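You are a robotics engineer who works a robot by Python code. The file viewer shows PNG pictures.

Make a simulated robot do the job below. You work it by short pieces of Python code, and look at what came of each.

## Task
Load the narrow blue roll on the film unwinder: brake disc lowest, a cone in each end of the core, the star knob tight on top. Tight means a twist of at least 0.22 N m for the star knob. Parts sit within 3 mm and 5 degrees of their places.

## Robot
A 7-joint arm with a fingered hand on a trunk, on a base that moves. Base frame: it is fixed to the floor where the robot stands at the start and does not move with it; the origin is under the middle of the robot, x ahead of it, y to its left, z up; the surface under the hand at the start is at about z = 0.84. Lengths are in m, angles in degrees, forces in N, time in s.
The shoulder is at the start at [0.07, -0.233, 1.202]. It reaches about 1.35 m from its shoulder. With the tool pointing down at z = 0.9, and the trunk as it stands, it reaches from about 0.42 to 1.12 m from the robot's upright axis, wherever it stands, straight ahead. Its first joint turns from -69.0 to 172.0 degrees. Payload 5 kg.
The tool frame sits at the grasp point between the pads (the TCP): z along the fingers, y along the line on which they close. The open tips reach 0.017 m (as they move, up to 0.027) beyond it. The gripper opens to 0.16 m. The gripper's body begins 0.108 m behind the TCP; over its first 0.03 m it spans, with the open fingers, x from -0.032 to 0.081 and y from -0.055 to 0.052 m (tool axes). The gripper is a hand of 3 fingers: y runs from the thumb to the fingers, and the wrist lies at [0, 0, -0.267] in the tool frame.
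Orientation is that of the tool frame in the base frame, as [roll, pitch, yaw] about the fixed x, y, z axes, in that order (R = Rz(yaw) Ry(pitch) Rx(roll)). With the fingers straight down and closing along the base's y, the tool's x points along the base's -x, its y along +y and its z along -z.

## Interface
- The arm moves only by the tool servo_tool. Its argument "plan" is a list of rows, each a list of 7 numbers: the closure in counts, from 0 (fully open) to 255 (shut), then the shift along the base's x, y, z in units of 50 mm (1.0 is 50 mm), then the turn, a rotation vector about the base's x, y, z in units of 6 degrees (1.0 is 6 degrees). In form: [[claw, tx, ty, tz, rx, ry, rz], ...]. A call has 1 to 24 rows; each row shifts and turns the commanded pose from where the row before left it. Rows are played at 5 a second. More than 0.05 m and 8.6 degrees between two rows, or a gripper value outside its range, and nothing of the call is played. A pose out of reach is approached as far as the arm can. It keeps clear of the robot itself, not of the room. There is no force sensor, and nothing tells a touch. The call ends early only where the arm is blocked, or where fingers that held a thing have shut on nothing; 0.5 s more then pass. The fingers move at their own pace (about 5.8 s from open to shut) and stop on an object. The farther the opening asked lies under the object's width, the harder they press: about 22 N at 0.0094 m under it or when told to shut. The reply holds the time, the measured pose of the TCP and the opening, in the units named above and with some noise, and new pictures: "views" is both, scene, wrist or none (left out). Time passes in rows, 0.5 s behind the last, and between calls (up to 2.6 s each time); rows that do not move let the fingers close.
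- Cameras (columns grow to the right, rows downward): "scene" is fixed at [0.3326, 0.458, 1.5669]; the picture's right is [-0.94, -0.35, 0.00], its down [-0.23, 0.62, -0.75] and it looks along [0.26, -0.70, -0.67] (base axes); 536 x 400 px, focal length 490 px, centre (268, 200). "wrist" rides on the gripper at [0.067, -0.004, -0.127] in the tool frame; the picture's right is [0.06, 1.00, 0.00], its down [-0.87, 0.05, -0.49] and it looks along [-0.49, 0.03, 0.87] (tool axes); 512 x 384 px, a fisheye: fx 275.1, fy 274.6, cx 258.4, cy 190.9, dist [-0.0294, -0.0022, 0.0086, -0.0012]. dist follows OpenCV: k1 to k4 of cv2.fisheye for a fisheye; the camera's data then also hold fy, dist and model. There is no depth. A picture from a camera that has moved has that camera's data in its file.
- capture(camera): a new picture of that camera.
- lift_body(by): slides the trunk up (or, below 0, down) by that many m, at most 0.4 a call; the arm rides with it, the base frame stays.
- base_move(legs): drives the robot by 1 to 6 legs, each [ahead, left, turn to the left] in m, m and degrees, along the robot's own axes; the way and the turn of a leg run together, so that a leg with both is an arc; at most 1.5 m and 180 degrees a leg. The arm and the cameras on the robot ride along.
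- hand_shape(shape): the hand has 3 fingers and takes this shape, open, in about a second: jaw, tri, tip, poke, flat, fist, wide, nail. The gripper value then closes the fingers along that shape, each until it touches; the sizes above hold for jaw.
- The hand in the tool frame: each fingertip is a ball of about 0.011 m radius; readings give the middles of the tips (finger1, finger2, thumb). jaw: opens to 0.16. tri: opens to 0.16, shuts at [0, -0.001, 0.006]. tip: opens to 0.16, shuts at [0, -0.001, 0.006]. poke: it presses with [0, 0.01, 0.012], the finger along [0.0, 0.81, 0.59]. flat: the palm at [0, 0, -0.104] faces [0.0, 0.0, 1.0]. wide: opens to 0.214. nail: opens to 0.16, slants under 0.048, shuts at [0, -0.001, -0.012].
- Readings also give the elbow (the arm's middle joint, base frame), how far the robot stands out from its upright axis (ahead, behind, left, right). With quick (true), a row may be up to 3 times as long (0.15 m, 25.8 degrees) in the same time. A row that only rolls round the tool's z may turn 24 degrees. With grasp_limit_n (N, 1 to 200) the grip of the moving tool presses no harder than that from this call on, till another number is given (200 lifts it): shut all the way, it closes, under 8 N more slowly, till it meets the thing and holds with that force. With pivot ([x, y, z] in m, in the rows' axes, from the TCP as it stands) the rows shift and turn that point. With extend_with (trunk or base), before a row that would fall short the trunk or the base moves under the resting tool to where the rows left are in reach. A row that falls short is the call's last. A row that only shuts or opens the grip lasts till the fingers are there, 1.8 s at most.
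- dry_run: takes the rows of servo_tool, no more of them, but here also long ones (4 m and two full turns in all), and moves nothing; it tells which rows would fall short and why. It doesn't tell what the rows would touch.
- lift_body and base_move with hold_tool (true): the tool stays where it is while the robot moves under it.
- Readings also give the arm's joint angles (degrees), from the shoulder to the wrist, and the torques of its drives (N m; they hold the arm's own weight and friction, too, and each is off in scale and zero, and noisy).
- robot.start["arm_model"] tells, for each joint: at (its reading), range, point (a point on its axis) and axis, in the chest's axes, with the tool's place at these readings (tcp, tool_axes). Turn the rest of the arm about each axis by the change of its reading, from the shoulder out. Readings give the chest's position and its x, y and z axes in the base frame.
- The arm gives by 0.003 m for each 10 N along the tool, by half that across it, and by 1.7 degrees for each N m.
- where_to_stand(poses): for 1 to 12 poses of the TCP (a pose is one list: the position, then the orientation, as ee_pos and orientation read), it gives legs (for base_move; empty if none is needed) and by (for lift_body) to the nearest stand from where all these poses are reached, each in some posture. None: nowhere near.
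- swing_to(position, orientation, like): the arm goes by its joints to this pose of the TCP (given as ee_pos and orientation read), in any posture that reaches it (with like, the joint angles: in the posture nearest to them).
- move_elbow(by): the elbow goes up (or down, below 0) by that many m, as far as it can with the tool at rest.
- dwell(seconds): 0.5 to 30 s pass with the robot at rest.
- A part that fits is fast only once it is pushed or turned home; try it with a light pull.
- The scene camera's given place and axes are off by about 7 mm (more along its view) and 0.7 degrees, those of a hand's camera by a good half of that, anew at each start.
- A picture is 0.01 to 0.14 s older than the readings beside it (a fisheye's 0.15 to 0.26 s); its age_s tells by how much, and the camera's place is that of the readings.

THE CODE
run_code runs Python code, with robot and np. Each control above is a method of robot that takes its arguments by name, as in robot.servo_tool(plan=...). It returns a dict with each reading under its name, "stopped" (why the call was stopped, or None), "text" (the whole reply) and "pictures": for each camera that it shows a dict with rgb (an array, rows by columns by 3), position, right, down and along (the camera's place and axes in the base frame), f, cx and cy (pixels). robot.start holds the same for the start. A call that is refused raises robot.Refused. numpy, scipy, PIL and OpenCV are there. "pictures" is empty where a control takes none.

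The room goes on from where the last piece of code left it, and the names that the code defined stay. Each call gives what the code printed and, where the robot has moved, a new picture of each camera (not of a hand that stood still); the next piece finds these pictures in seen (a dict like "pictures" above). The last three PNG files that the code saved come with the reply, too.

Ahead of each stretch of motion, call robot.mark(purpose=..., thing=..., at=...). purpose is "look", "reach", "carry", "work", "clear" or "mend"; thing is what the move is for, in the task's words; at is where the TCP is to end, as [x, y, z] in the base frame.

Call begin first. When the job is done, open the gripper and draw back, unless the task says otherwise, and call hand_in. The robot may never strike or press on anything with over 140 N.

Request:
begin()

```text
The code runs in /workdir/runs/start0.
clock: 0.0
ee_pos: [0.6715, 0.1749, 1.1192]
orientation: [179.9, -0.1, -179.9]
grip_width: 0.1598
shape: jaw
fingertips: [[0.0152, 0.0896, 0.0069], [-0.015, 0.0909, 0.007], [0.0001, -0.0921, 0.0051]]
joint angles: [121.3, 4.7, -96.9, 93.8, -83.7, 30.7, 89.0]
joint torques: [43.25, 7.05, 16.54, -9.06, 0.4, 0.22, 0.41]
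elbow: [0.5522, -0.2401, 1.4906]
trunk travel left (down, up): [-0.592, 0.348]
robot x, y, heading: [0.0015, -0.003, -0.2]
stands out: [0.724, 0.28, 0.28, 0.322]
chest position: [0.0051, -0.0026, 1.2011]
chest axes: [[1.0, 0.0, -0.0046], [0.0, 1.0, 0.0013], [0.0046, -0.0013, 1.0]]
at 0 s; pictures: scene, wrist
```

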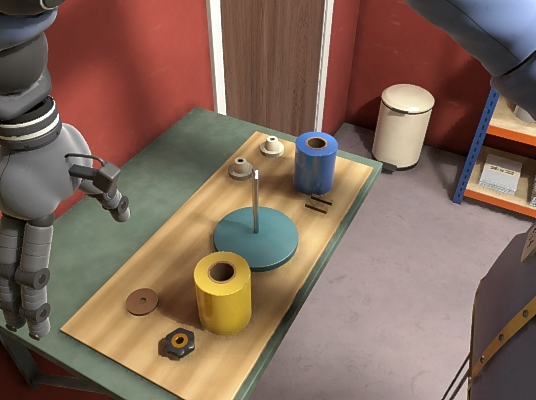

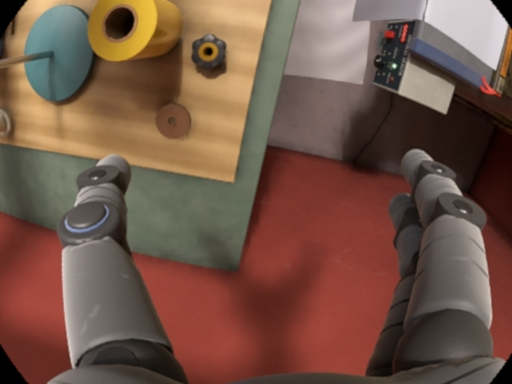

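```python
from PIL import Image
import cv2
s=robot.start
print({k:v for k,v in s.items() if k not in('pictures','text')})
for k,p in s['pictures'].items():
    print(k,{a:b for a,b in p.items() if a!='rgb'})
def up(p,box,sc,name):
    im=Image.fromarray(p['rgb'] if isinstance(p,dict) else p).crop(box)
    im=im.resize((im.width*sc,im.height*sc),Image.BICUBIC); im.save(name)
sc0=s['pictures']['scene']; w0=s['pictures']['wrist']
up(sc0,(200,115,360,285),6,'a.png')
up(sc0,(110,230,290,380),6,'b.png')
up(w0,(0,0,256,192),4,'c.png')
```

```text
{'stopped': None, 'clock': 0.0, 'ee_pos': [0.6715, 0.1749, 1.1192], 'orientation': [179.9, -0.1, -179.9], 'grip_width': 0.1598, 'shape': 'jaw', 'fingertips': [[0.0152, 0.0896, 0.0069], [-0.015, 0.0909, 0.007], [0.0001, -0.0921, 0.0051]], 'joint angles': [121.3, 4.7, -96.9, 93.8, -83.7, 30.7, 89.0], 'joint torques': [43.25, 7.05, 16.54, -9.06, 0.4, 0.22, 0.41], 'elbow': [0.5522, -0.2401, 1.4906], 'trunk travel left (down, up)': [-0.592, 0.348], 'robot x, y, heading': [0.0015, -0.003, -0.2], 'stands out': [0.724, 0.28, 0.28, 0.322], 'chest position': [0.0051, -0.0026, 1.2011], 'chest axes': [[1.0, 0.0, -0.0046], [0.0, 1.0, 0.0013], [0.0046, -0.0013, 1.0]], 'arm_model': {'at': [121.34, 4.71, -96.87, 93.85, -83.7, 30.66, 88.96], 'range': [[-66.0, 170.0], [-23.0, 147.0], [-147.0, 147.0], [2.0, 144.0], [-84.0, 84.0], [-115.0, 115.0], [-172.0, 172.0]], 'point': [[0.0645, -0.1437, 0.001], [0.0645, -0.2317, 0.0011], [0.2075, -0.2454, 0.0892], [0.5461, -0.2401, 0.2922], [0.6101, 0.1804, 0.2713], [0.6588, 0.1794, 0.1906], [0.6593, 0.1793, 0.1356]], 'axis': [[0.0, -1.0, 0.0013], [0.524, -0.0011, -0.8517], [0.8488, -0.0814, 0.5224], [-0.5119, 0.1203, 0.8506], [0.8558, -0.0148, 0.5171], [0.0181, 0.9998, -0.0014], [0.0083, -0.0016, -1.0]], 'slides':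 [False, False, False, False, False, False, False], 'tcp': [0.661, 0.179, -0.0761], 'tool_axes': [[-1.0, 0.0, -0.0083], [0.0, 1.0, -0.0016], [0.0083, -0.0016, -1.0]]}}
scene {'position': array([0.3326, 0.458 , 1.5669]), 'right': array([-0.9383, -0.3458,  0.    ]), 'down': array([-0.2303,  0.625 , -0.7459]), 'along': array([ 0.2579, -0.6999, -0.6661]), 'f': 490.5, 'cx': 268.0, 'cy': 200.0, 'age_s': 0.112}
wrist {'position': array([0.6046, 0.1718, 1.2468]), 'right': array([-6.270e-02,  9.981e-01,  7.000e-04]), 'down': array([0.87  , 0.0544, 0.4902]), 'along': array([ 0.4891,  0.0313, -0.8716]), 'f': 275.1, 'cx': 258.4, 'cy': 190.9, 'fy': 274.6, 'dist': array([-0.0294, -0.0022,  0.0086, -0.0012]), 'model': 'fisheye', 'age_s': 0.195}
at 0 s; pictures: a.png, b.png, c.png
```

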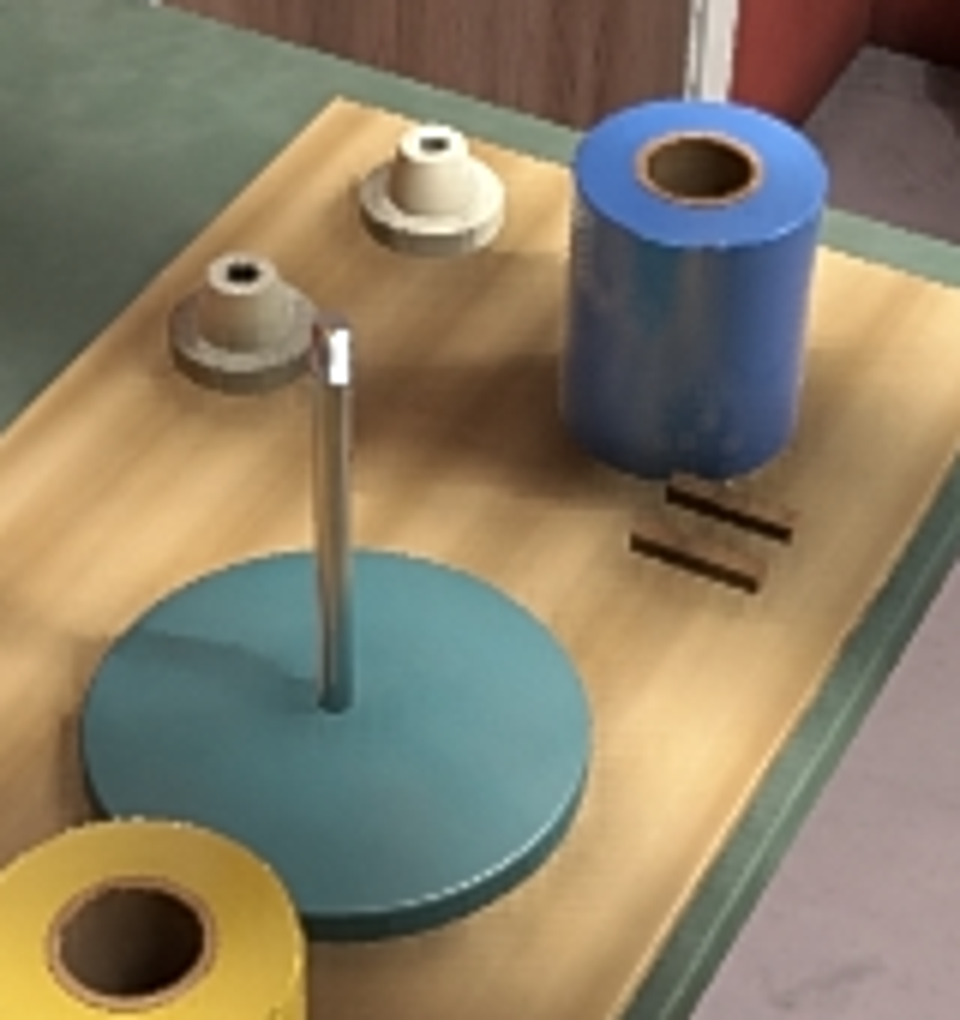

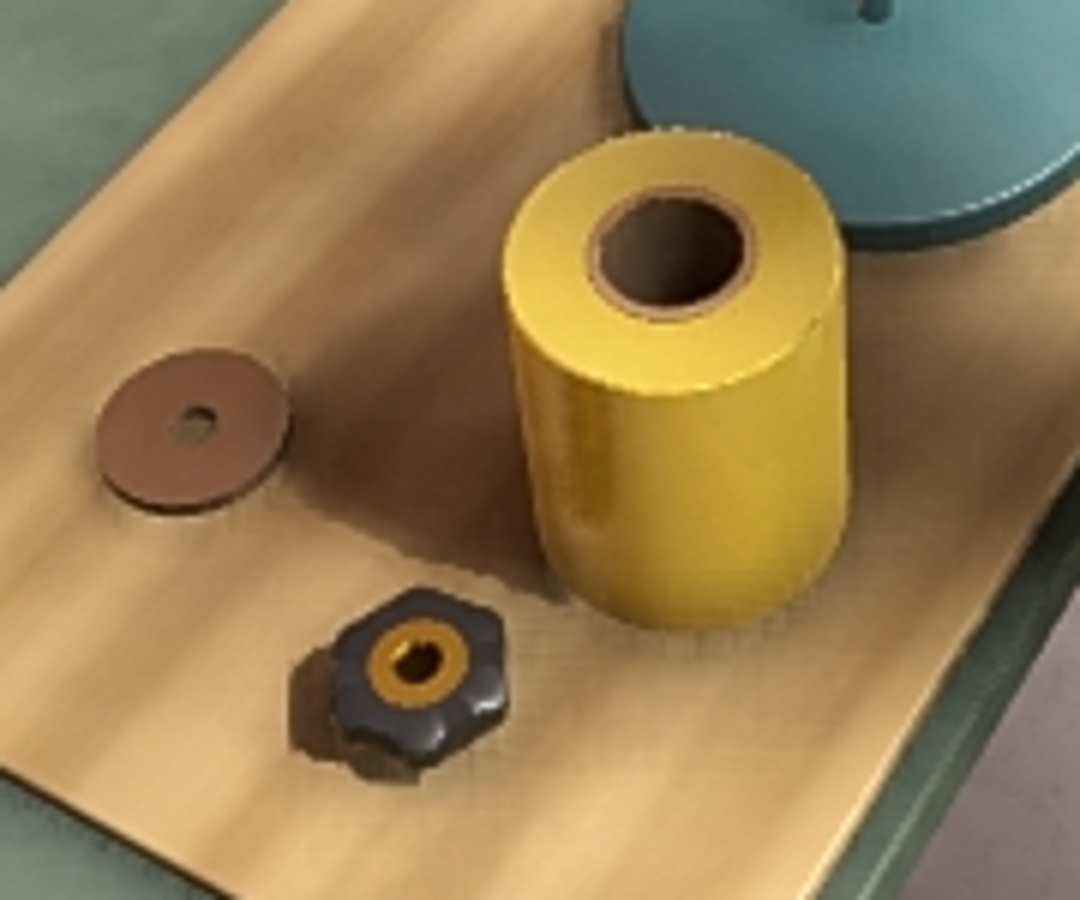

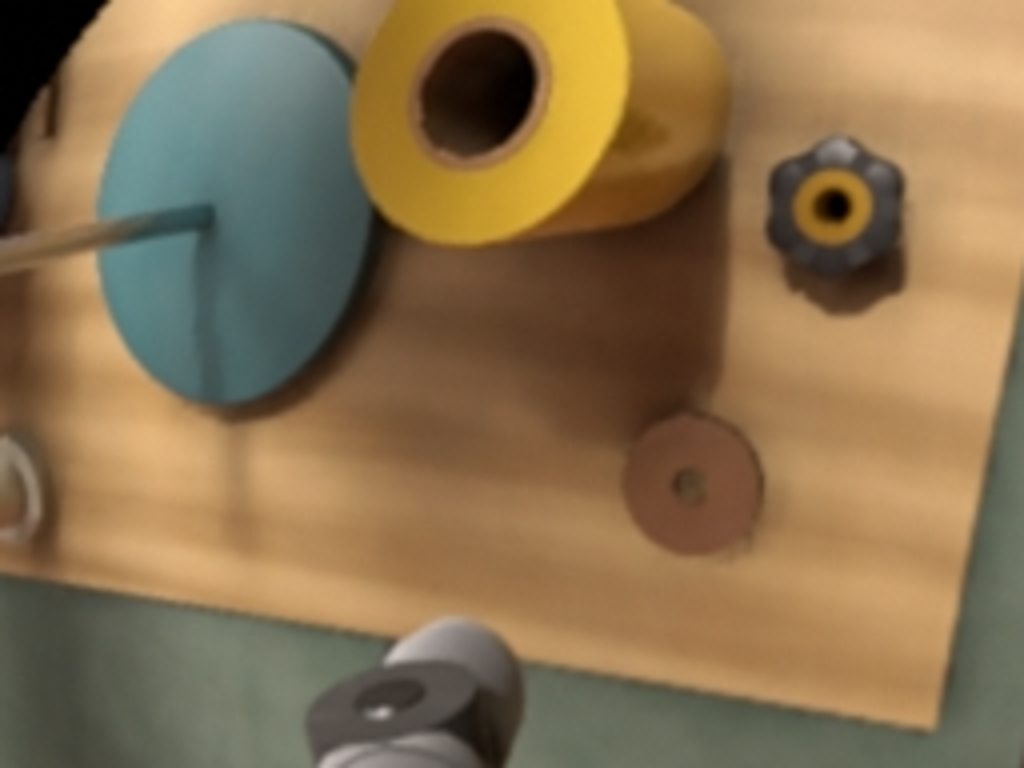

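```python
from scipy.spatial.transform import Rotation as Rot
from scipy.optimize import least_squares
np.set_printoptions(precision=4,suppress=True,linewidth=150)
def camR(p): 
    M=np.array([p['right'],p['down'],p['along']]).T
    u,_,vt=np.linalg.svd(M); return u@vt
def ray(p,u,v):
    if p.get('model')=='fisheye':
        x=(u-p['cx'])/p['f']; y=(v-p['cy'])/p['fy']; rd=np.hypot(x,y); k=p['dist']; th=rd
        for i in range(20):
            f=th*(1+k[0]*th**2+k[1]*th**4+k[2]*th**6+k[3]*th**8)-rd
            df=1+3*k[0]*th**2+5*k[1]*th**4+7*k[2]*th**6+9*k[3]*th**8
            th-=f/df
        d=np.array([x/max(rd,1e-9)*np.sin(th),y/max(rd,1e-9)*np.sin(th),np.cos(th)])
    else:
        d=np.array([(u-p['cx'])/p['f'],(v-p['cy'])/p['f'],1.]); d/=np.linalg.norm(d)
    return np.array(p['position'],float),camR(p)@d
def proj(p,X):
    X=np.atleast_2d(X); c=(X-np.array(p['position']))@camR(p)
    if p.get('model')=='fisheye':
        r=np.hypot(c[:,0],c[:,1]); th=np.arctan2(r,c[:,2]); k=p['dist']
        td=th*(1+k[0]*th**2+k[1]*th**4+k[2]*th**6+k[3]*th**8)
        r=np.maximum(r,1e-12)
        return np.c_[p['cx']+p['f']*td*c[:,0]/r,p['cy']+p['fy']*td*c[:,1]/r]
    return np.c_[p['cx']+p['f']*c[:,0]/c[:,2],p['cy']+p['f']*c[:,1]/c[:,2]]
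def onz(p,u,v,z):
    o,d=ray(p,u,v); return o+d*(z-o[2])/d[2]
def tri(*obs):
    A=np.zeros((3,3));b=np.zeros(3);rs=[]
    for p,u,v in obs:
        o,d=ray(p,u,v);M=np.eye(3)-np.outer(d,d);A+=M;b+=M@o;rs.append((o,M))
    X=np.linalg.solve(A,b); return X,[round(float(np.linalg.norm(M@(X-o))),4) for o,M in rs]
A=lambda x,y:(200+x/6,115+y/6); B=lambda x,y:(110+x/6,230+y/6); C=lambda x,y:(x/4,y/4)
print('disc',tri((sc0,*B(195,425)),(w0,*C(690,486))))
print('knob',tri((sc0,*B(418,661)),(w0,*C(832,206))))
print('yellow',tri((sc0,*B(673,253)),(w0,*C(478,93))))
print('spindle foot',tri((sc0,*A(336,703)),(w0,*C(207,216))))
print('board corner',tri((sc0,60,329.5),(w0,*C(937,730))))
for z in (0.84,0.85,0.86):
    print(z,'cone1',onz(sc0,*A(243,330),z+.012),'cone2',onz(sc0,*A(432,197),z+.012),'bars',onz(sc0,*A(630,548),z),onz(sc0,*A(757,592),z),onz(sc0,*A(667,500),z),onz(sc0,*A(790,544),z))
```

```text
disc (array([0.7016, 0.0619, 0.8954]), [0.0004, 0.0004])
knob (array([0.6065, 0.11  , 0.9001]), [0.0001, 0.0001])
yellow (array([0.5682, 0.0271, 0.9815]), [0.0029, 0.0029])
spindle foot (array([ 0.5825, -0.1509,  0.8926]), [0.0034, 0.0034])
board corner (array([0.8013, 0.149 , 0.8812]), [0.0036, 0.0036])
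0.84 cone1 [ 0.7066 -0.3701  0.852 ] cone2 [ 0.6674 -0.4792  0.852 ] bars [ 0.5307 -0.3143  0.84  ] [ 0.481  -0.3076  0.84  ] [ 0.5255 -0.3444  0.84  ] [ 0.4764 -0.3366  0.84  ]
0.85 cone1 [ 0.7014 -0.3585  0.862 ] cone2 [ 0.6627 -0.4661  0.862 ] bars [ 0.528  -0.3037  0.85  ] [ 0.479  -0.2971  0.85  ] [ 0.5229 -0.3333  0.85  ] [ 0.4744 -0.3257  0.85  ]
0.86 cone1 [ 0.6962 -0.3469  0.872 ] cone2 [ 0.658  -0.4529  0.872 ] bars [ 0.5253 -0.293   0.86  ] [ 0.4769 -0.2866  0.86  ] [ 0.5202 -0.3223  0.86  ] [ 0.4724 -0.3147  0.86  ]
at 0 s; pictures: none, as the robot has not moved
```

```python
def avgcap(cam,n=6):
    rs=[robot.capture(camera=cam) for i in range(n)]
    ps=[r['pictures'][cam] for r in rs]
    p=dict(ps[0]); p['f32']=np.mean([q['rgb'].astype(np.float32) for q in ps],0); p['rgb']=np.clip(p['f32']+.5,0,255).astype(np.uint8)
    for k in('position','right','down','along'): p[k]=np.mean([q[k] for q in ps],0)
    p['rs']=[{k:v for k,v in r.items() if k!='pictures'} for r in rs]
    p['poss']=np.array([q['position'] for q in ps])
    return p
S0=avgcap('scene',6); W0=avgcap('wrist',4)
print(W0['rs'][0]); print(W0['poss']); print(W0['rs'][-1].get('clock'))
def up(p,box,sc,name):
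    im=Image.fromarray(p['rgb'] if isinstance(p,dict) else p).crop(box)
    im=im.resize((int(im.width*sc),int(im.height*sc)),Image.LANCZOS); im.save(name)
up(S0,(222,128,292,188),14,'a.png')
up(S0,(285,125,345,220),10,'b.png')
up(S0,(0,100,150,350),4,'c.png')
```

```text
{'stopped': None, 'text': 'taken', 'taken': ''}
[[0.6046 0.1718 1.2468]
 [0.6046 0.1718 1.2468]
 [0.6046 0.1718 1.2468]
 [0.6046 0.1718 1.2468]]
None
at 0 s; pictures: a.png, b.png, c.png
```

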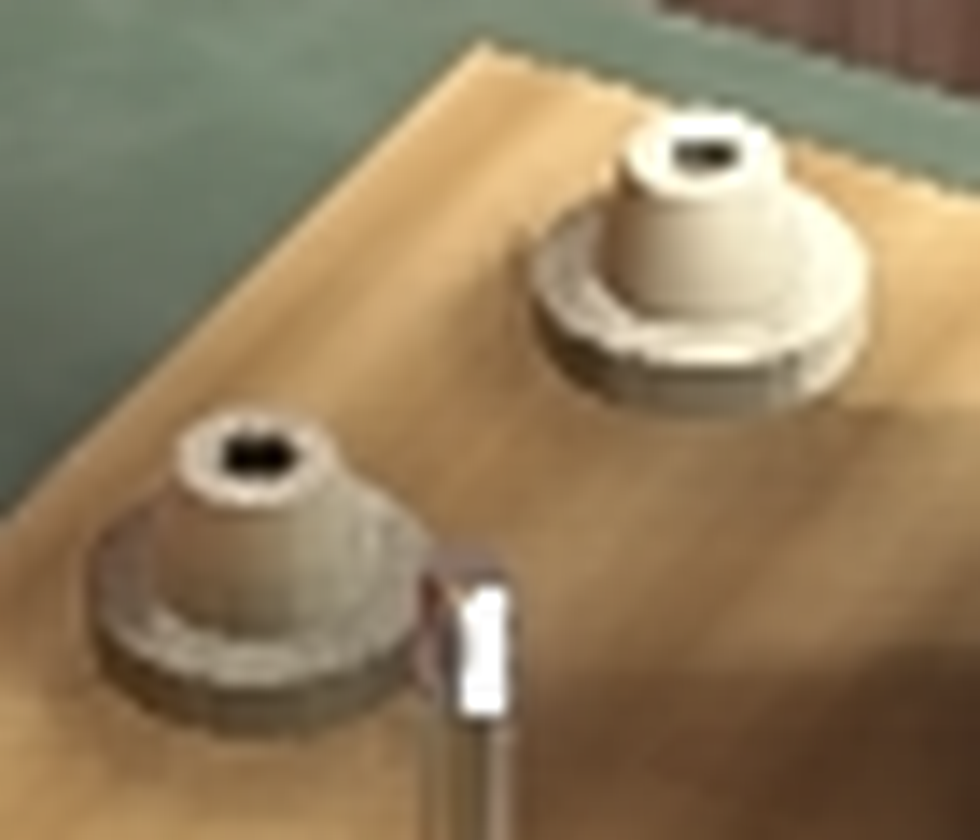

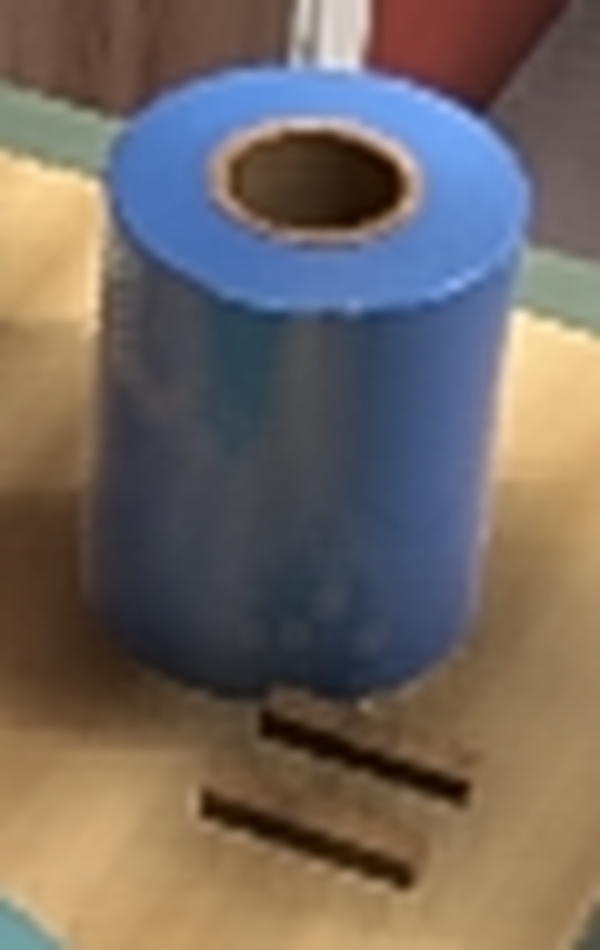

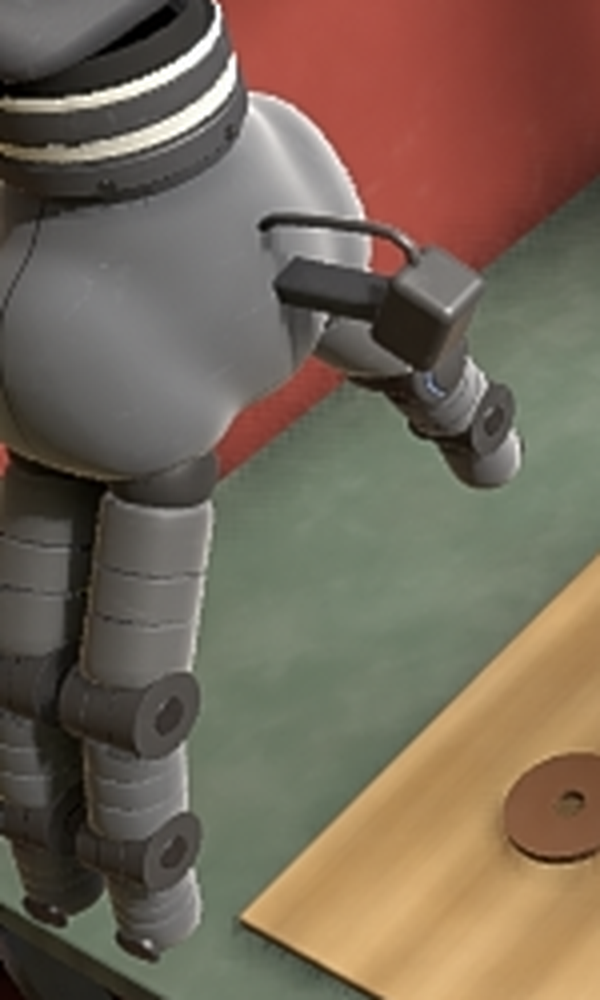

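```python
ZB=0.845
def vert_h(p,xy,uv):
    o,d=ray(p,*uv); t=np.dot(np.array(xy)-o[:2],d[:2])/np.dot(d[:2],d[:2]); return o+t*d
def dist_px(p,X,px): return px*np.dot(X-p['position'],p['along'])/p['f']
A2=lambda x,y:(222+x/14,128+y/14); B2=lambda x,y:(285+x/10,125+y/10)
print('disc',onz(S0,*B(195,425),ZB+.004),onz(W0,*C(690,486),ZB+.004))
print('knob',onz(S0,*B(418,661),ZB+.03),onz(W0,*C(832,206),ZB+.03))
print('foot',onz(S0,*A(336,703),ZB+.016),onz(W0,*C(207,216),ZB+.016))
print('corner',onz(S0,60,329.5,ZB),onz(W0,*C(937,730),ZB))
f=onz(S0,*A(336,703),ZB+.016); print('spindle top',vert_h(S0,f[:2],A2(465,570)), 'dia',dist_px(S0,f+[0,0,.15],6))
print('base dia',dist_px(S0,f,510/6))
c=onz(S0,*A2(265,575),ZB+.01); print('cone1',c,'flange',dist_px(S0,c,355/14),'top',vert_h(S0,c[:2],A2(258,455)),dist_px(S0,c,155/14),dist_px(S0,c,222/14))
c=onz(S0,*A2(700,267),ZB+.01); print('cone2',c,'flange',dist_px(S0,c,340/14),'top',vert_h(S0,c[:2],A2(703,153)))
e=onz(S0,*A2(700,412),ZB); print('flange h',vert_h(S0,e[:2],A2(700,364)))
e=onz(S0,*B2(275,705),ZB); t=vert_h(S0,e[:2],B2(305,310)); print('roll',e,t); c=onz(S0,*B2(317,180),t[2]); print(c,dist_px(S0,c,42),dist_px(S0,c,18))
e=onz(S0,*B(690,630),ZB); t=vert_h(S0,e[:2],B(668,392)); print('yroll',e,t); c=onz(S0,*B(673,253),t[2]); print(c,dist_px(S0,c,340/6))
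for q in [(200,812),(412,890),(260,732),(468,805)]: print(onz(S0,*B2(*q),ZB))
e=onz(S0,*B2(200,812),ZB); t=vert_h(S0,e[:2],B2(201,788));print(t,onz(S0,*B2(222,760),t[2]))
for q in [(256,131),(372,167),(194,108),(383,163),(249,399),(236,399),(181,399),(0,326),(127,399)]: print(q,onz(S0,*q,ZB))
d=onz(S0,*B(195,425),ZB+.004); print('disc dia',np.linalg.norm(onz(S0,*B(96,440),ZB+.004)-onz(S0,*B(290,410),ZB+.004)))
# check of the scene camera on the finger tips
R0=Rot.from_euler('xyz',s['orientation'],degrees=True).as_matrix()
tips=np.array(s['ee_pos'])+np.array(s['fingertips'])@R0.T
print(proj(S0,tips),proj(W0,tips))
```

```text
disc [0.7274 0.0349 0.849 ] [0.7141 0.0471 0.849 ]
knob [0.6167 0.0968 0.875 ] [0.6067 0.1057 0.875 ]
foot [ 0.595  -0.1842  0.861 ] [ 0.5807 -0.1747  0.861 ]
corner [0.8303 0.1332 0.845 ] [0.8166 0.1454 0.845 ]
spindle top [ 0.5938 -0.1846  1.023 ] dia 0.01085507607284982
base dia 0.17109477035925622
cone1 [ 0.7055 -0.3702  0.855 ] flange 0.059452787614519276 top [ 0.7057 -0.3701  0.8801] 0.025958259380987288 0.03717892633922051
cone2 [ 0.6671 -0.4783  0.855 ] flange 0.0601937643958563 top [ 0.6667 -0.4784  0.8794]
flange h [ 0.6571 -0.4507  0.8554]
roll [ 0.5241 -0.349   0.845 ] [ 0.5245 -0.349   0.9544]
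[ 0.535  -0.3949  0.9544] 0.09051767529619421 0.03879328941265466
yroll [0.5619 0.0458 0.845 ] [0.5613 0.0455 0.9536]
[0.579  0.0029 0.9536] 0.09133788556893618
[ 0.5295 -0.3094  0.845 ]
[ 0.4796 -0.3014  0.845 ]
[ 0.5247 -0.3391  0.845 ]
[ 0.4753 -0.3318  0.845 ]
[ 0.5296 -0.3093  0.852 ] [ 0.528  -0.3196  0.852 ]
(256, 131) [ 0.7356 -0.5446  0.845 ]
(372, 167) [ 0.4199 -0.4976  0.845 ]
(194, 108) [ 0.9399 -0.5915  0.845 ]
(383, 163) [ 0.3981 -0.5223  0.845 ]
(249, 399) [0.4823 0.1354 0.845 ]
(236, 399) [0.5008 0.1422 0.845 ]
(181, 399) [0.5792 0.1711 0.845 ]
(0, 326) [0.9314 0.1631 0.845 ]
(127, 399) [0.6562 0.1995 0.845 ]
disc dia 0.056725676912794024
[[ 45.4296 334.9408]
 [ 21.6212 327.6024]
 [126.2713 219.0422]] [[408.0982 164.1461]
 [396.2692 206.8957]
 [103.7769 171.4818]]
at 0 s; pictures: none, as the robot has not moved
```

```python
from PIL import ImageDraw
def circ(c,r,n=(0,0,1),N=72):
    n=np.array(n,float); n/=np.linalg.norm(n); a=np.cross([0,1,0] if abs(n[1])<.9 else [1,0,0],n); a/=np.linalg.norm(a); b=np.cross(n,a)
    t=np.linspace(0,2*np.pi,N,endpoint=False); return np.array(c)+r*(np.outer(np.cos(t),a)+np.outer(np.sin(t),b))
def ball(p,c,r):
    v=np.array(c)-p['position']; d=np.linalg.norm(v); return circ(np.array(c)-v*r*r/d/d,r*np.sqrt(1-r*r/d/d),v)
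def over(p,box,sc,name,curves=(),pts=(),gam=1):
    a=p['rgb'] if gam==1 else (255*(p['rgb']/255.)**gam).astype(np.uint8)
    im=Image.fromarray(a).crop(box); im=im.resize((int(im.width*sc),int(im.height*sc)),Image.BICUBIC); d=ImageDraw.Draw(im)
    cols=['lime','red','cyan','magenta','yellow','white']
    for i,cv in enumerate(curves):
        for u,v in proj(p,cv):
            x=(u-box[0])*sc;y=(v-box[1])*sc; d.ellipse((x-1,y-1,x+1,y+1),fill=cols[i%6])
    for u,v in pts:
        x=(u-box[0])*sc;y=(v-box[1])*sc; d.ellipse((x-1.5,y-1.5,x+1.5,y+1.5),fill='blue')
    im.save(name); return im
over(W0,(60,135,150,225),8,'a.png',[ball(W0,t,.011) for t in tips])
over(W0,(370,135,470,235),8,'b.png',[ball(W0,t,.011) for t in tips])
Rdown=np.diag([-1.,1,-1])
def ori(yaw=0,pitch=0):  # pitch>0: fingers point toward the robot
    return Rot.from_euler('z',yaw,degrees=True).as_matrix()@Rot.from_euler('y',pitch,degrees=True).as_matrix()@Rdown
def eul(R): return Rot.from_matrix(R).as_euler('xyz',degrees=True)
def longrows(p0,R0,wps,c=0):
    rows=[]
    for p,R in wps:
        rows.append([c,*((np.array(p)-p0)/.05),*(np.degrees(Rot.from_matrix(R@R0.T).as_rotvec())/6)]); p0=np.array(p);R0=R
    return [[float(x) for x in r] for r in rows]
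wps=[([.72,.045,.875],ori()),([.72,.045,1.06],ori()),([.585,-.18,1.07],ori()),([.585,-.18,.92],ori()),([.585,-.18,1.07],ori()),([.70,-.36,.875],ori()),([.53,-.39,.94],ori()),([.53,-.39,1.15],ori()),([.585,-.18,1.15],ori()),([.66,-.47,.875],ori(-9)),([.6,-.4,.95],ori(-9,40)),([.51,-.32,.885],ori(-9,80)),([.51,-.32,.96],ori(-9,0)),([.49,-.32,.885],ori(-9,-54))]
r=robot.dry_run(plan=longrows(np.array(s['ee_pos']),R0,wps)); print(r['text'])
```

```text
would fall short: row 11, 12, 13, 14 (row 11: joint 3, 5 at its end (1 is at the shoulder); short by 0.006 m and 2.0 degrees; the last pose is in reach with the trunk moved by 0.2 m; with extend_with the robot looks for a place from which the rows are in reach)
fingertips at the last pose, as now bent (base frame): [[0.5, -0.228, 0.87], [0.517, -0.231, 0.894], [0.478, -0.409, 0.883]]
at 0 s; pictures: scene, wrist, a.png, b.png
```

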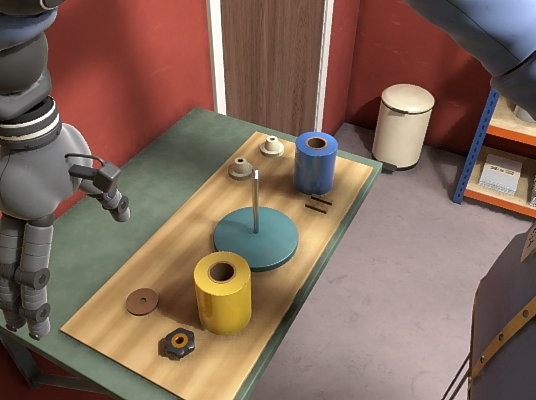

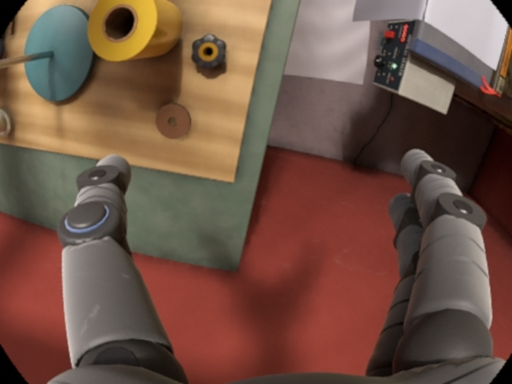

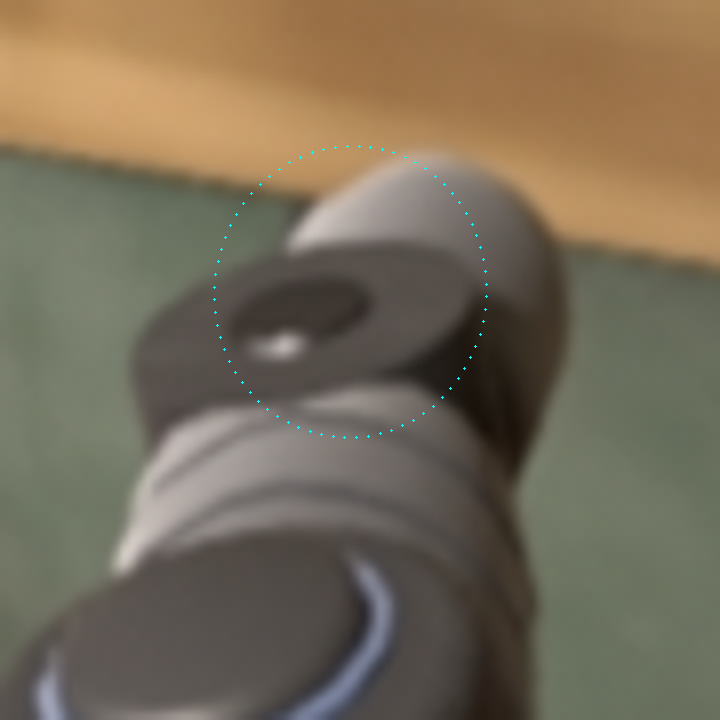

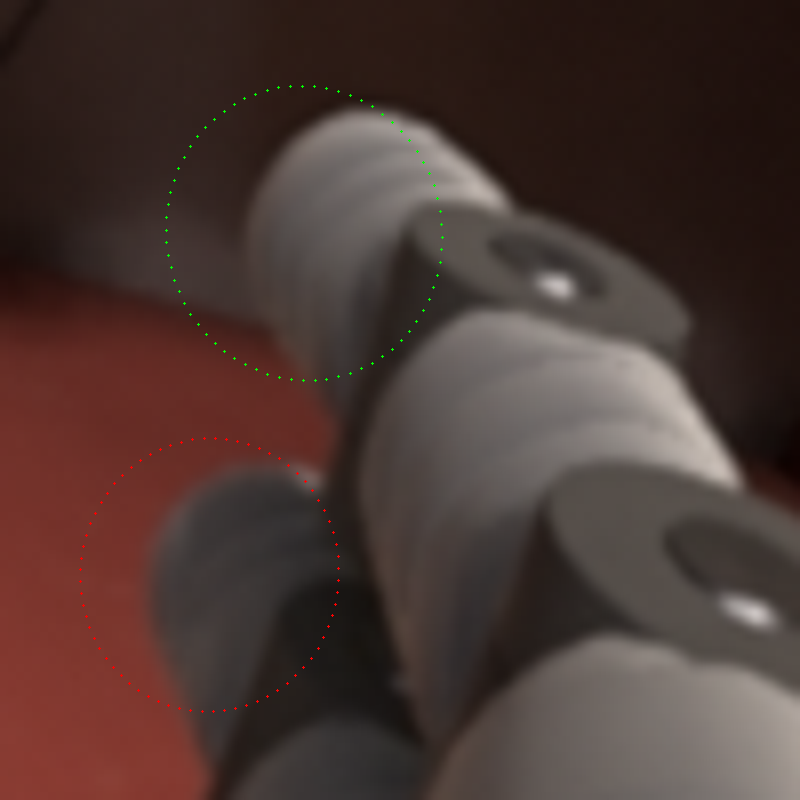

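```python
from scipy.spatial.transform import Slerp
G=dict(p=np.array(s['ee_pos']),R=R0.copy(),c=0,last=s)
LOG=[]
def Rof(r): return Rot.from_euler('xyz',r['orientation'],degrees=True).as_matrix()
def cnt(w): return float(np.clip(255*(1-w/.16),0,255))
def show(r):
    G['last']=r; LOG.append(({k:v for k,v in r.items() if k!='pictures'},G['p'].copy(),G['R'].copy(),G['c']))
    print('t',r['clock'],'stopped',r['stopped'],'pos',r['ee_pos'],'ori',r['orientation'],'w',r['grip_width'])
    print('  err mm',np.round((np.array(r['ee_pos'])-G['p'])*1e3,1),'deg',np.round(np.degrees(Rot.from_matrix(Rof(r)@G['R'].T).as_rotvec()),2),'tips',r['fingertips'])
    print('  q',r['joint angles'],'tau',r['joint torques'],'chest',r['chest position'])
def path_rows(wps,c=None,v=.035,w=6.,blend=.03,n=None,cspan=(0,1)):
    # wps: list of (p,R); rounded corners, smooth start and stop
    P=[G['p']]+[np.array(p,float) for p,_ in wps]; Rs=[G['R']]
    for _,R in wps: Rs.append(Rs[-1] if R is None else R)
    L=[max(np.linalg.norm(P[i+1]-P[i])/v,np.degrees(Rot.from_matrix(Rs[i+1]@Rs[i].T).magnitude())/w,1e-6) for i in range(len(wps))]
    T=np.r_[0,np.cumsum(L)]; sl=Slerp(T,Rot.from_matrix(Rs)); P=np.array(P)
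    n=n or int(np.ceil(T[-1]+1.4))
    wt=np.minimum(1,np.minimum(np.arange(1,n+1),np.arange(n,0,-1))/2.3); ts=np.cumsum(wt)/wt.sum()*T[-1]
    c=G['c'] if c is None else c; rows=[];p0=G['p'];Rp=G['R']
    for i,t in enumerate(ts):
        t=min(t,T[-1]); h=min(blend/v,t,T[-1]-t); tt=np.linspace(t-h,t+h,21)
        p=np.array([np.interp(tt,T,P[:,k]).mean() for k in range(3)]); R=sl(t).as_matrix()
        f=np.clip(((i+1)/n-cspan[0])/(cspan[1]-cspan[0]),0,1)
        rows.append([float(x) for x in (G['c']+(c-G['c'])*f,*((p-p0)/.05),*(np.degrees(Rot.from_matrix(R@Rp.T).as_rotvec())/6))]); p0=p;Rp=R
    return rows,P[-1],Rs[-1],c
def go(wps,c=None,hold=0,dry=False,kw={},**k):
    rows,p,R,c=path_rows(wps,c,**k); rows+=[[float(c),0,0,0,0,0,0]]*hold
    if dry: print(len(rows),robot.dry_run(plan=rows)['text']); return
    r=robot.servo_tool(plan=rows,**kw); G.update(p=p,R=R,c=c); show(r); return r
def grip(c,n=1,**kw):
    r=robot.servo_tool(plan=[[float(c),0,0,0,0,0,0]]*n,**kw); G['c']=c; show(r); return r
VIEWS={}
def snap(name,n=3):
    p=avgcap('wrist',n); r=G['last']; p['ee']=np.array(r['ee_pos']); p['R']=Rof(r); p['cp']=G['p'].copy(); p['cR']=G['R'].copy(); p['tips']=np.array(r['fingertips']); p['rd']={k:v for k,v in r.items() if k!='pictures'}
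    VIEWS[name]=p; return p
W0.update(ee=np.array(s['ee_pos']),R=R0,cp=np.array(s['ee_pos']),cR=R0,tips=np.array(s['fingertips'])); VIEWS['W0']=W0
robot.mark(purpose='reach',thing='brake disc',at=[.718,.04,.87])
r=robot.hand_shape(shape='nail'); show(r)
r=go([([.712,.045,1.0],ori())],c=cnt(.10))
W1=snap('W1'); print(W1['poss'])
up(W1,(0,0,512,384),2,'a.png')
```

```text
t 0.9 stopped None pos [0.6714, 0.1744, 1.1191] ori [179.9, -0.1, -179.9] w 0.1598
  err mm [-0.1 -0.5 -0.1] deg [0. 0. 0.] tips [[0.0152, 0.0896, 0.0069], [-0.015, 0.0909, 0.007], [0.0001, -0.0921, 0.0051]]
  q [121.3, 4.8, -96.8, 93.9, -83.7, 30.7, 89.0] tau [43.03, 7.08, 16.82, -9.23, 0.47, 0.19, 0.31] chest [0.0051, -0.0026, 1.201]
t 3.4 stopped None pos [0.7112, 0.047, 1.0013] ori [179.9, -0.1, -179.9] w 0.0993
  err mm [-0.8  2.   1.3] deg [0.1 0.1 0.1] tips [[0.0151, 0.0596, 0.0056], [-0.015, 0.0602, 0.0064], [0.0001, -0.0615, 0.0046]]
  q [122.5, 14.1, -114.4, 104.0, -67.1, 26.6, 88.5] tau [44.13, 1.81, 15.92, -9.07, 0.39, 0.2, 0.32] chest [0.005, -0.0034, 1.2008]
[[0.6443 0.0433 1.1285]
 [0.6443 0.0433 1.1285]
 [0.6443 0.0433 1.1285]]
at 3 s; pictures: scene, wrist, a.png
```

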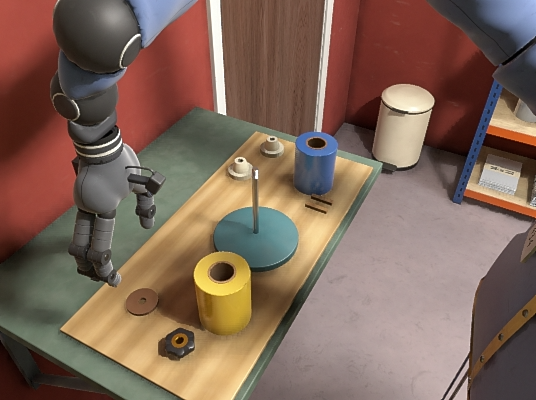

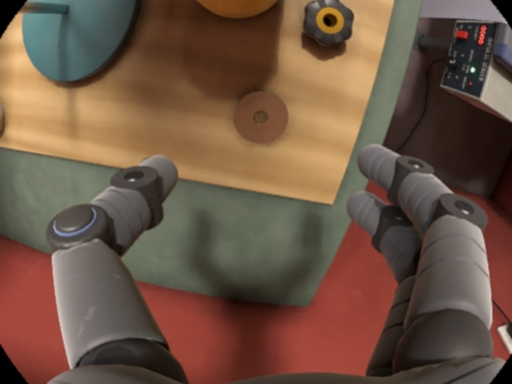

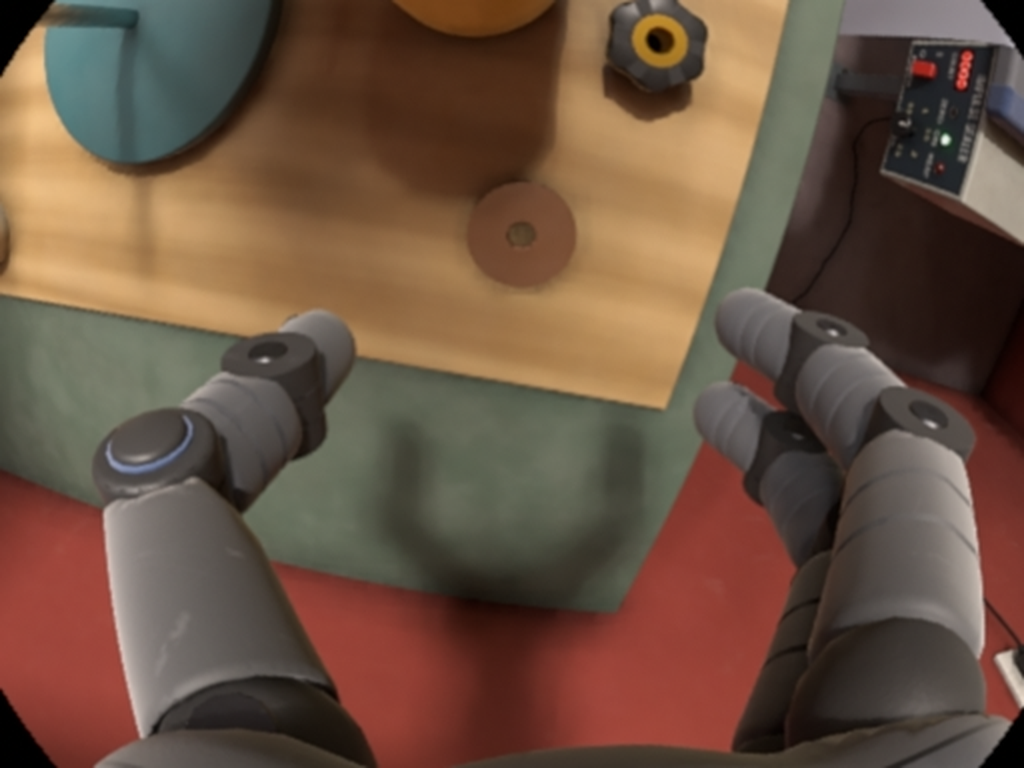

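```python
print({k:v for k,v in seen['wrist'].items() if k!='rgb'})
W1a=W1; W1=snap('W1',4); print(W1['poss'],W1['right'],W1['along'])
for p in (W0,W1a):
    print(p['R'].T@(p['position']-p['ee']),(p['R'].T@camR(p)).T)
print(np.abs(W1['f32']-W1a['f32']).mean())
g=lambda p:cv2.cvtColor(p['f32'],cv2.COLOR_RGB2GRAY)[85:149,228:292].astype(np.float64)
print(cv2.phaseCorrelate(g(W1a),g(W1)))
H=lambda x,y:(x/2,y/2)
print('disc',tri((W1,*H(521,234)),(W0,*C(691,484))))
print('knob',tri((W1,*H(659,39)),(W0,*C(832,206))))
print('foot',tri((W1,*H(131,17)),(W0,*C(207,216))))
print('corner',tri((W1,*H(666,410)),(W0,*C(937,730))))
print('tcorner',tri((W1,*H(617,612)),(W0,237,270)))
up(W1,(220,80,300,160),12,'a.png')
up(W1,(285,0,375,70),12,'b.png')
```

```text
{'position': array([0.6443, 0.0433, 1.1285]), 'right': array([-0.0628,  0.9981,  0.0021]), 'down': array([0.8697, 0.0537, 0.4906]), 'along': array([ 0.4895,  0.0326, -0.8713]), 'f': 275.1, 'cx': 258.4, 'cy': 190.9, 'fy': 274.6, 'dist': array([-0.0294, -0.0022,  0.0086, -0.0012]), 'model': 'fisheye', 'age_s': 0.182}
[[0.6443 0.0433 1.1285]
 [0.6443 0.0433 1.1285]
 [0.6443 0.0433 1.1285]
 [0.6443 0.0433 1.1285]] [-0.0628  0.9981  0.0021] [ 0.4895  0.0326 -0.8713]
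[ 0.0671 -0.0028 -0.1275] [[ 0.061   0.9981  0.0012]
 [-0.8692  0.0537 -0.4916]
 [-0.4907  0.0289  0.8708]]
[ 0.0671 -0.0034 -0.1271] [[ 0.0611  0.9981 -0.0002]
 [-0.869   0.053  -0.492 ]
 [-0.4911  0.0302  0.8706]]
0.5970524
((-0.0040381599724597095, -0.017825223506967802), 0.9964001816642603)
disc (array([0.7111, 0.0502, 0.8575]), [0.0001, 0.0001])
knob (array([0.6065, 0.1055, 0.8748]), [0.0003, 0.0003])
foot (array([ 0.5819, -0.1569,  0.8814]), [0.0004, 0.0004])
corner (array([0.8131, 0.1458, 0.8525]), [0.0004, 0.0004])
tcorner (array([1.0196, 0.1533, 0.8484]), [0.0011, 0.0011])
at 3 s; pictures: a.png, b.png
```

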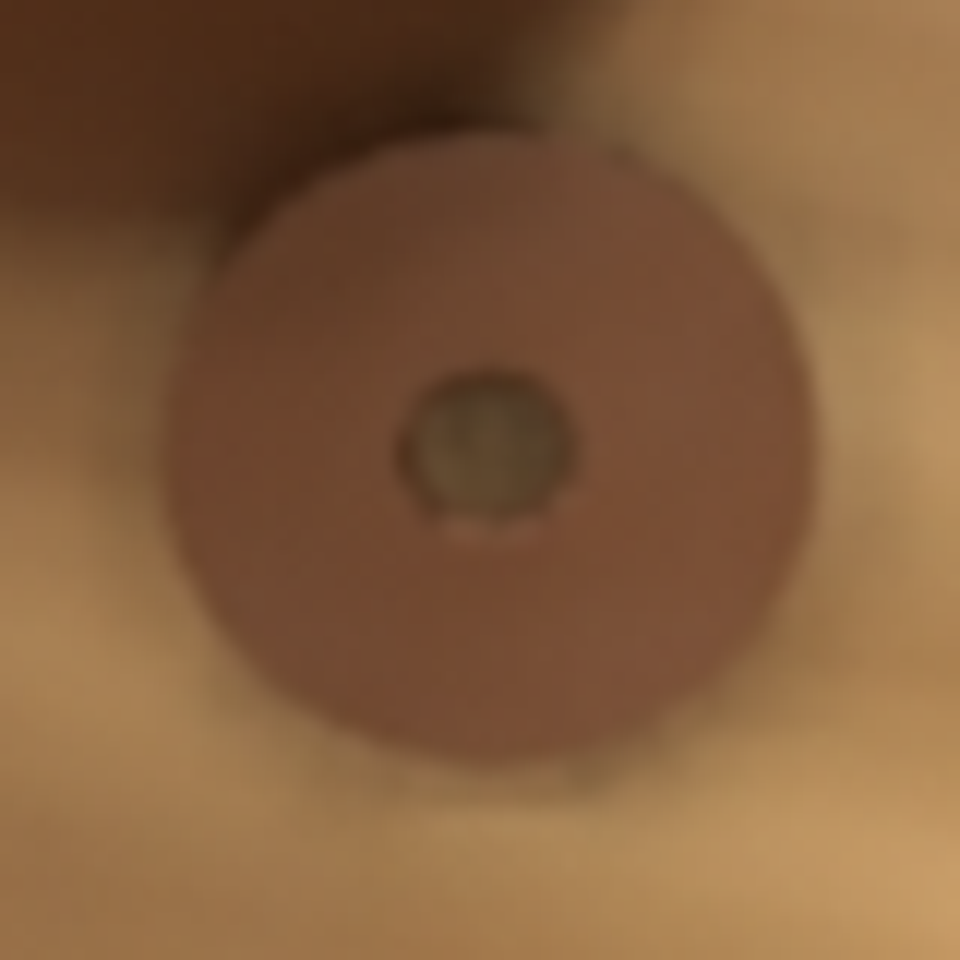

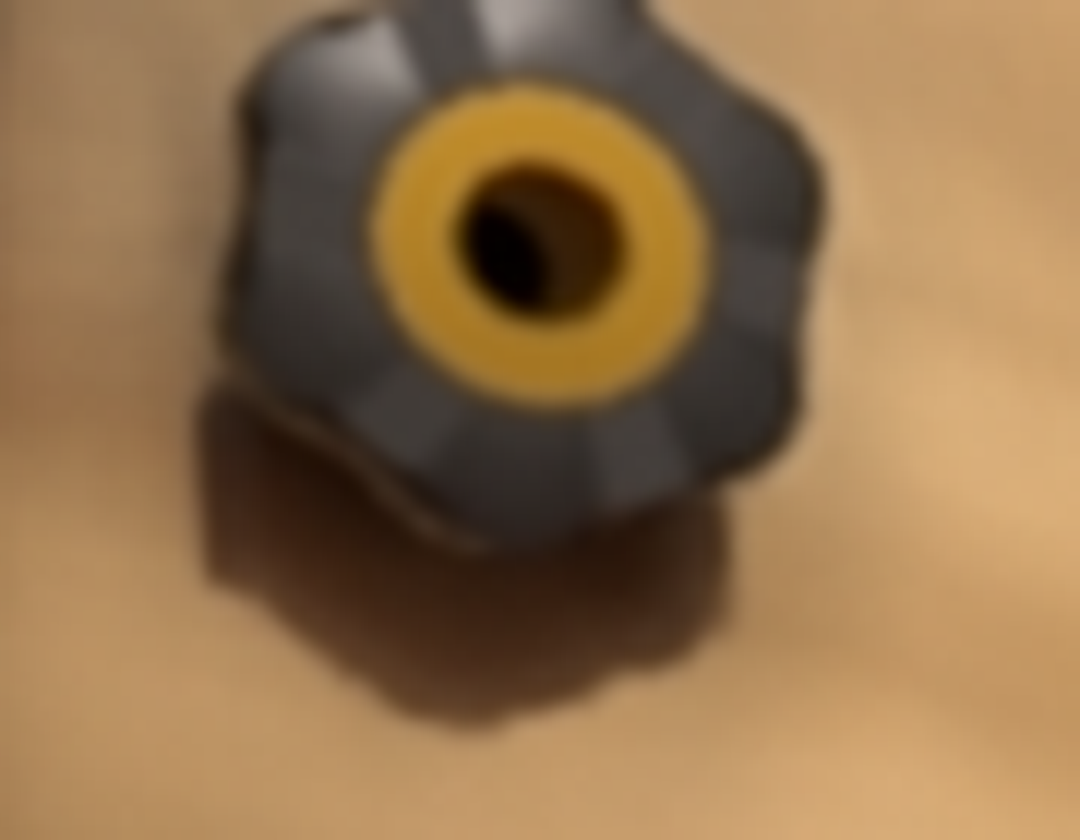

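```python
from scipy.ndimage import map_coordinates, gaussian_filter1d
def edges(p,X,rad=3,closed=True,sign=0,wts=None,sig=.6):
    uv=proj(p,X); t=(np.roll(uv,-1,0)-np.roll(uv,1,0)) if closed else np.gradient(uv,axis=0)
    t/=np.linalg.norm(t,axis=1)[:,None]; n=np.c_[t[:,1],-t[:,0]]
    if closed and np.mean(np.sum(n*(uv-uv.mean(0)),1))<0: n=-n
    ss=np.arange(-rad-1,rad+1.01,.1); img=p.get('f32',p['rgb'].astype(np.float32))
    prof=0
    for o in(-.7,0,.7):
        Q=uv[:,None,:]+ss[None,:,None]*n[:,None,:]+o*t[:,None,:]
        prof=prof+np.stack([map_coordinates(img[...,k],[Q[...,1]-.5,Q[...,0]-.5],order=1,mode='nearest') for k in range(3)],-1)/3
    d=gaussian_filter1d(prof,sig*10,axis=1,order=1)*10
    m=np.linalg.norm(d,axis=-1) if wts is None else d@np.array(wts,float)
    m=m[:,10:-10]; i=m.argmax(1); st=m.max(1); st[(i==0)|(i==m.shape[1]-1)]=0
    return uv+ss[10:-10][i][:,None]*n,st,n
MT=np.array([.067,-.0035,-.1272]); MR=Rot.from_matrix([W0['R'].T@camR(W0),W1['R'].T@camR(W1)]).mean().as_matrix()
def toolpose(p):
    R=camR(p)@MR.T; return np.array(p['position'])-R@MT,R
CAL=np.array([0.001,-.0055,0,0,0,0.])
def cor(p,cal=None):
    cal=CAL if cal is None else cal; t,R=toolpose(p); q=dict(p); M=R@Rot.from_rotvec(cal[3:6]).as_matrix()@MR
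    q.update(position=t+R@(MT+cal[:3]),right=M[:,0],down=M[:,1],along=M[:,2],T=t,TR=R); return q
TIPOBS=[]; ims=[]
for nm in('W0','W1'):
    q=cor(VIEWS[nm]); tw=q['T']+q['tips']@q['TR'].T
    for i in range(3):
        e,st,n=edges(q,ball(q,tw[i],.0095),4); ang=np.degrees(np.arctan2(-n[:,1],n[:,0]))%360
        ok=(st>4)&(((ang>85)&(ang<195)) if i<2 else ((ang<95)|(ang>345)))
        TIPOBS.append((nm,i,e[ok])); c=proj(q,tw[i])[0].astype(int)
        ims.append(np.array(over(q,(c[0]-25,c[1]-25,c[0]+25,c[1]+25),7,'t.png',[ball(q,tw[i],.0095)],e[ok])))
Image.fromarray(np.vstack([np.hstack(ims[:3]),np.hstack(ims[3:])])).save('t.png')
def rays(p,uv): return np.array([ray(p,*x)[1] for x in uv])
def tipres(cal,rr):
    out=[]
    for nm,i,e in TIPOBS:
        q=cor(VIEWS[nm],cal); c=q['T']+q['TR']@q['tips'][i]-q['position']; d=rays(q,e)
        out.append((np.linalg.norm(np.cross(d,c),axis=1)-rr[int(i==2)])/.001)
    return np.concatenate(out)
f=least_squares(lambda x:np.r_[tipres(x[:6],x[6:]),x[:3]/.004,x[3:6]/.007],np.r_[CAL,.0095,.0095],x_scale=.001)
print(f.x,np.std(f.fun)); CAL=f.x[:6].copy()
print('disc',tri((cor(W1),220+491/12,80+447/12),(cor(W0),*C(691,484))))
print('corner',tri((cor(W1),*H(666,410)),(cor(W0),*C(937,730))))
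```

```text
[ 0.001  -0.0046  0.0005  0.0051 -0.0011  0.002   0.0106  0.0117] 0.33924344785057947
disc (array([0.7095, 0.0444, 0.8609]), [0.0003, 0.0003])
corner (array([0.8118, 0.1389, 0.8532]), [0.0002, 0.0002])
at 3 s; pictures: t.png
```

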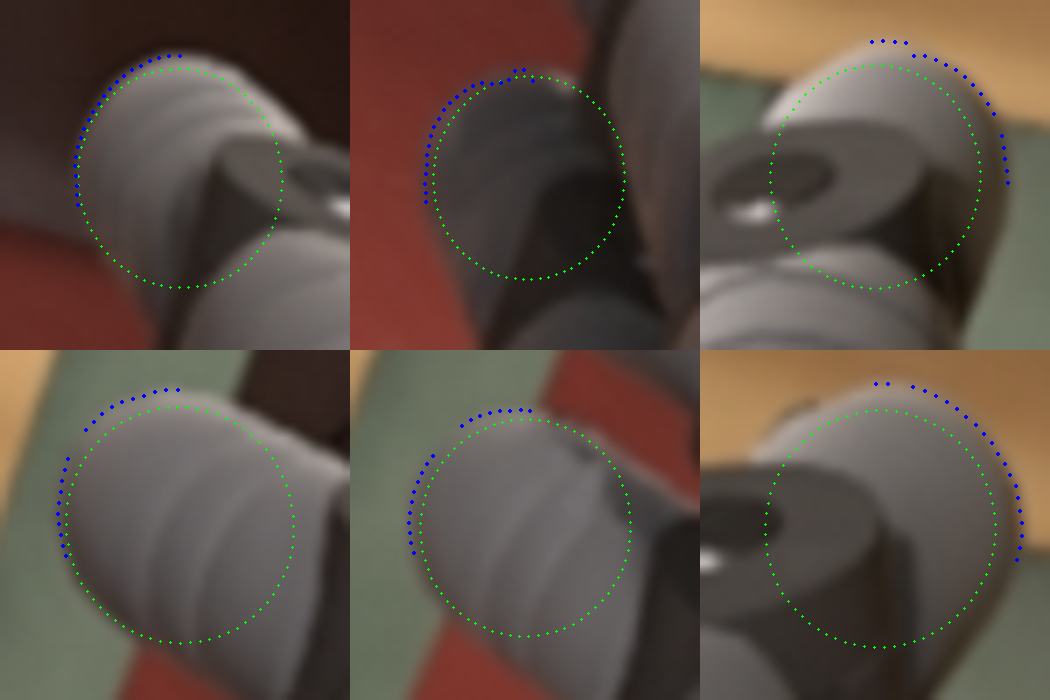

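```python
r=go([([.7105,.0432,.897],ori())],c=cnt(.066),v=.03)
W2=snap('W2'); print(toolpose(W2)[0])
q=cor(W2); over(q,(170,60,370,240),5,'a.png',[circ([.7105,.0432,.857],.028),circ([.7105,.0432,.857],.007)]+[ball(q,q['T']+q['TR']@t,rr) for t,rr in zip(q['tips'],(.0105,.0105,.012))])
```

```text
t 4.9 stopped None pos [0.7084, 0.045, 0.8976] ori [179.9, -0.1, -179.9] w 0.0681
  err mm [-2.1  1.8  0.6] deg [0.1 0.1 0.1] tips [[0.015, 0.0442, 0.0053], [-0.0151, 0.0443, 0.0046], [-0.0002, -0.0442, 0.0014]]
  q [115.8, 13.4, -117.9, 105.1, -63.0, 18.7, 90.1] tau [46.13, 2.08, 16.46, -6.47, 0.6, 0.14, 0.36] chest [0.0049, -0.0027, 1.2021]
[0.7097 0.044  0.8975]
at 5 s; pictures: scene, wrist, a.png
```

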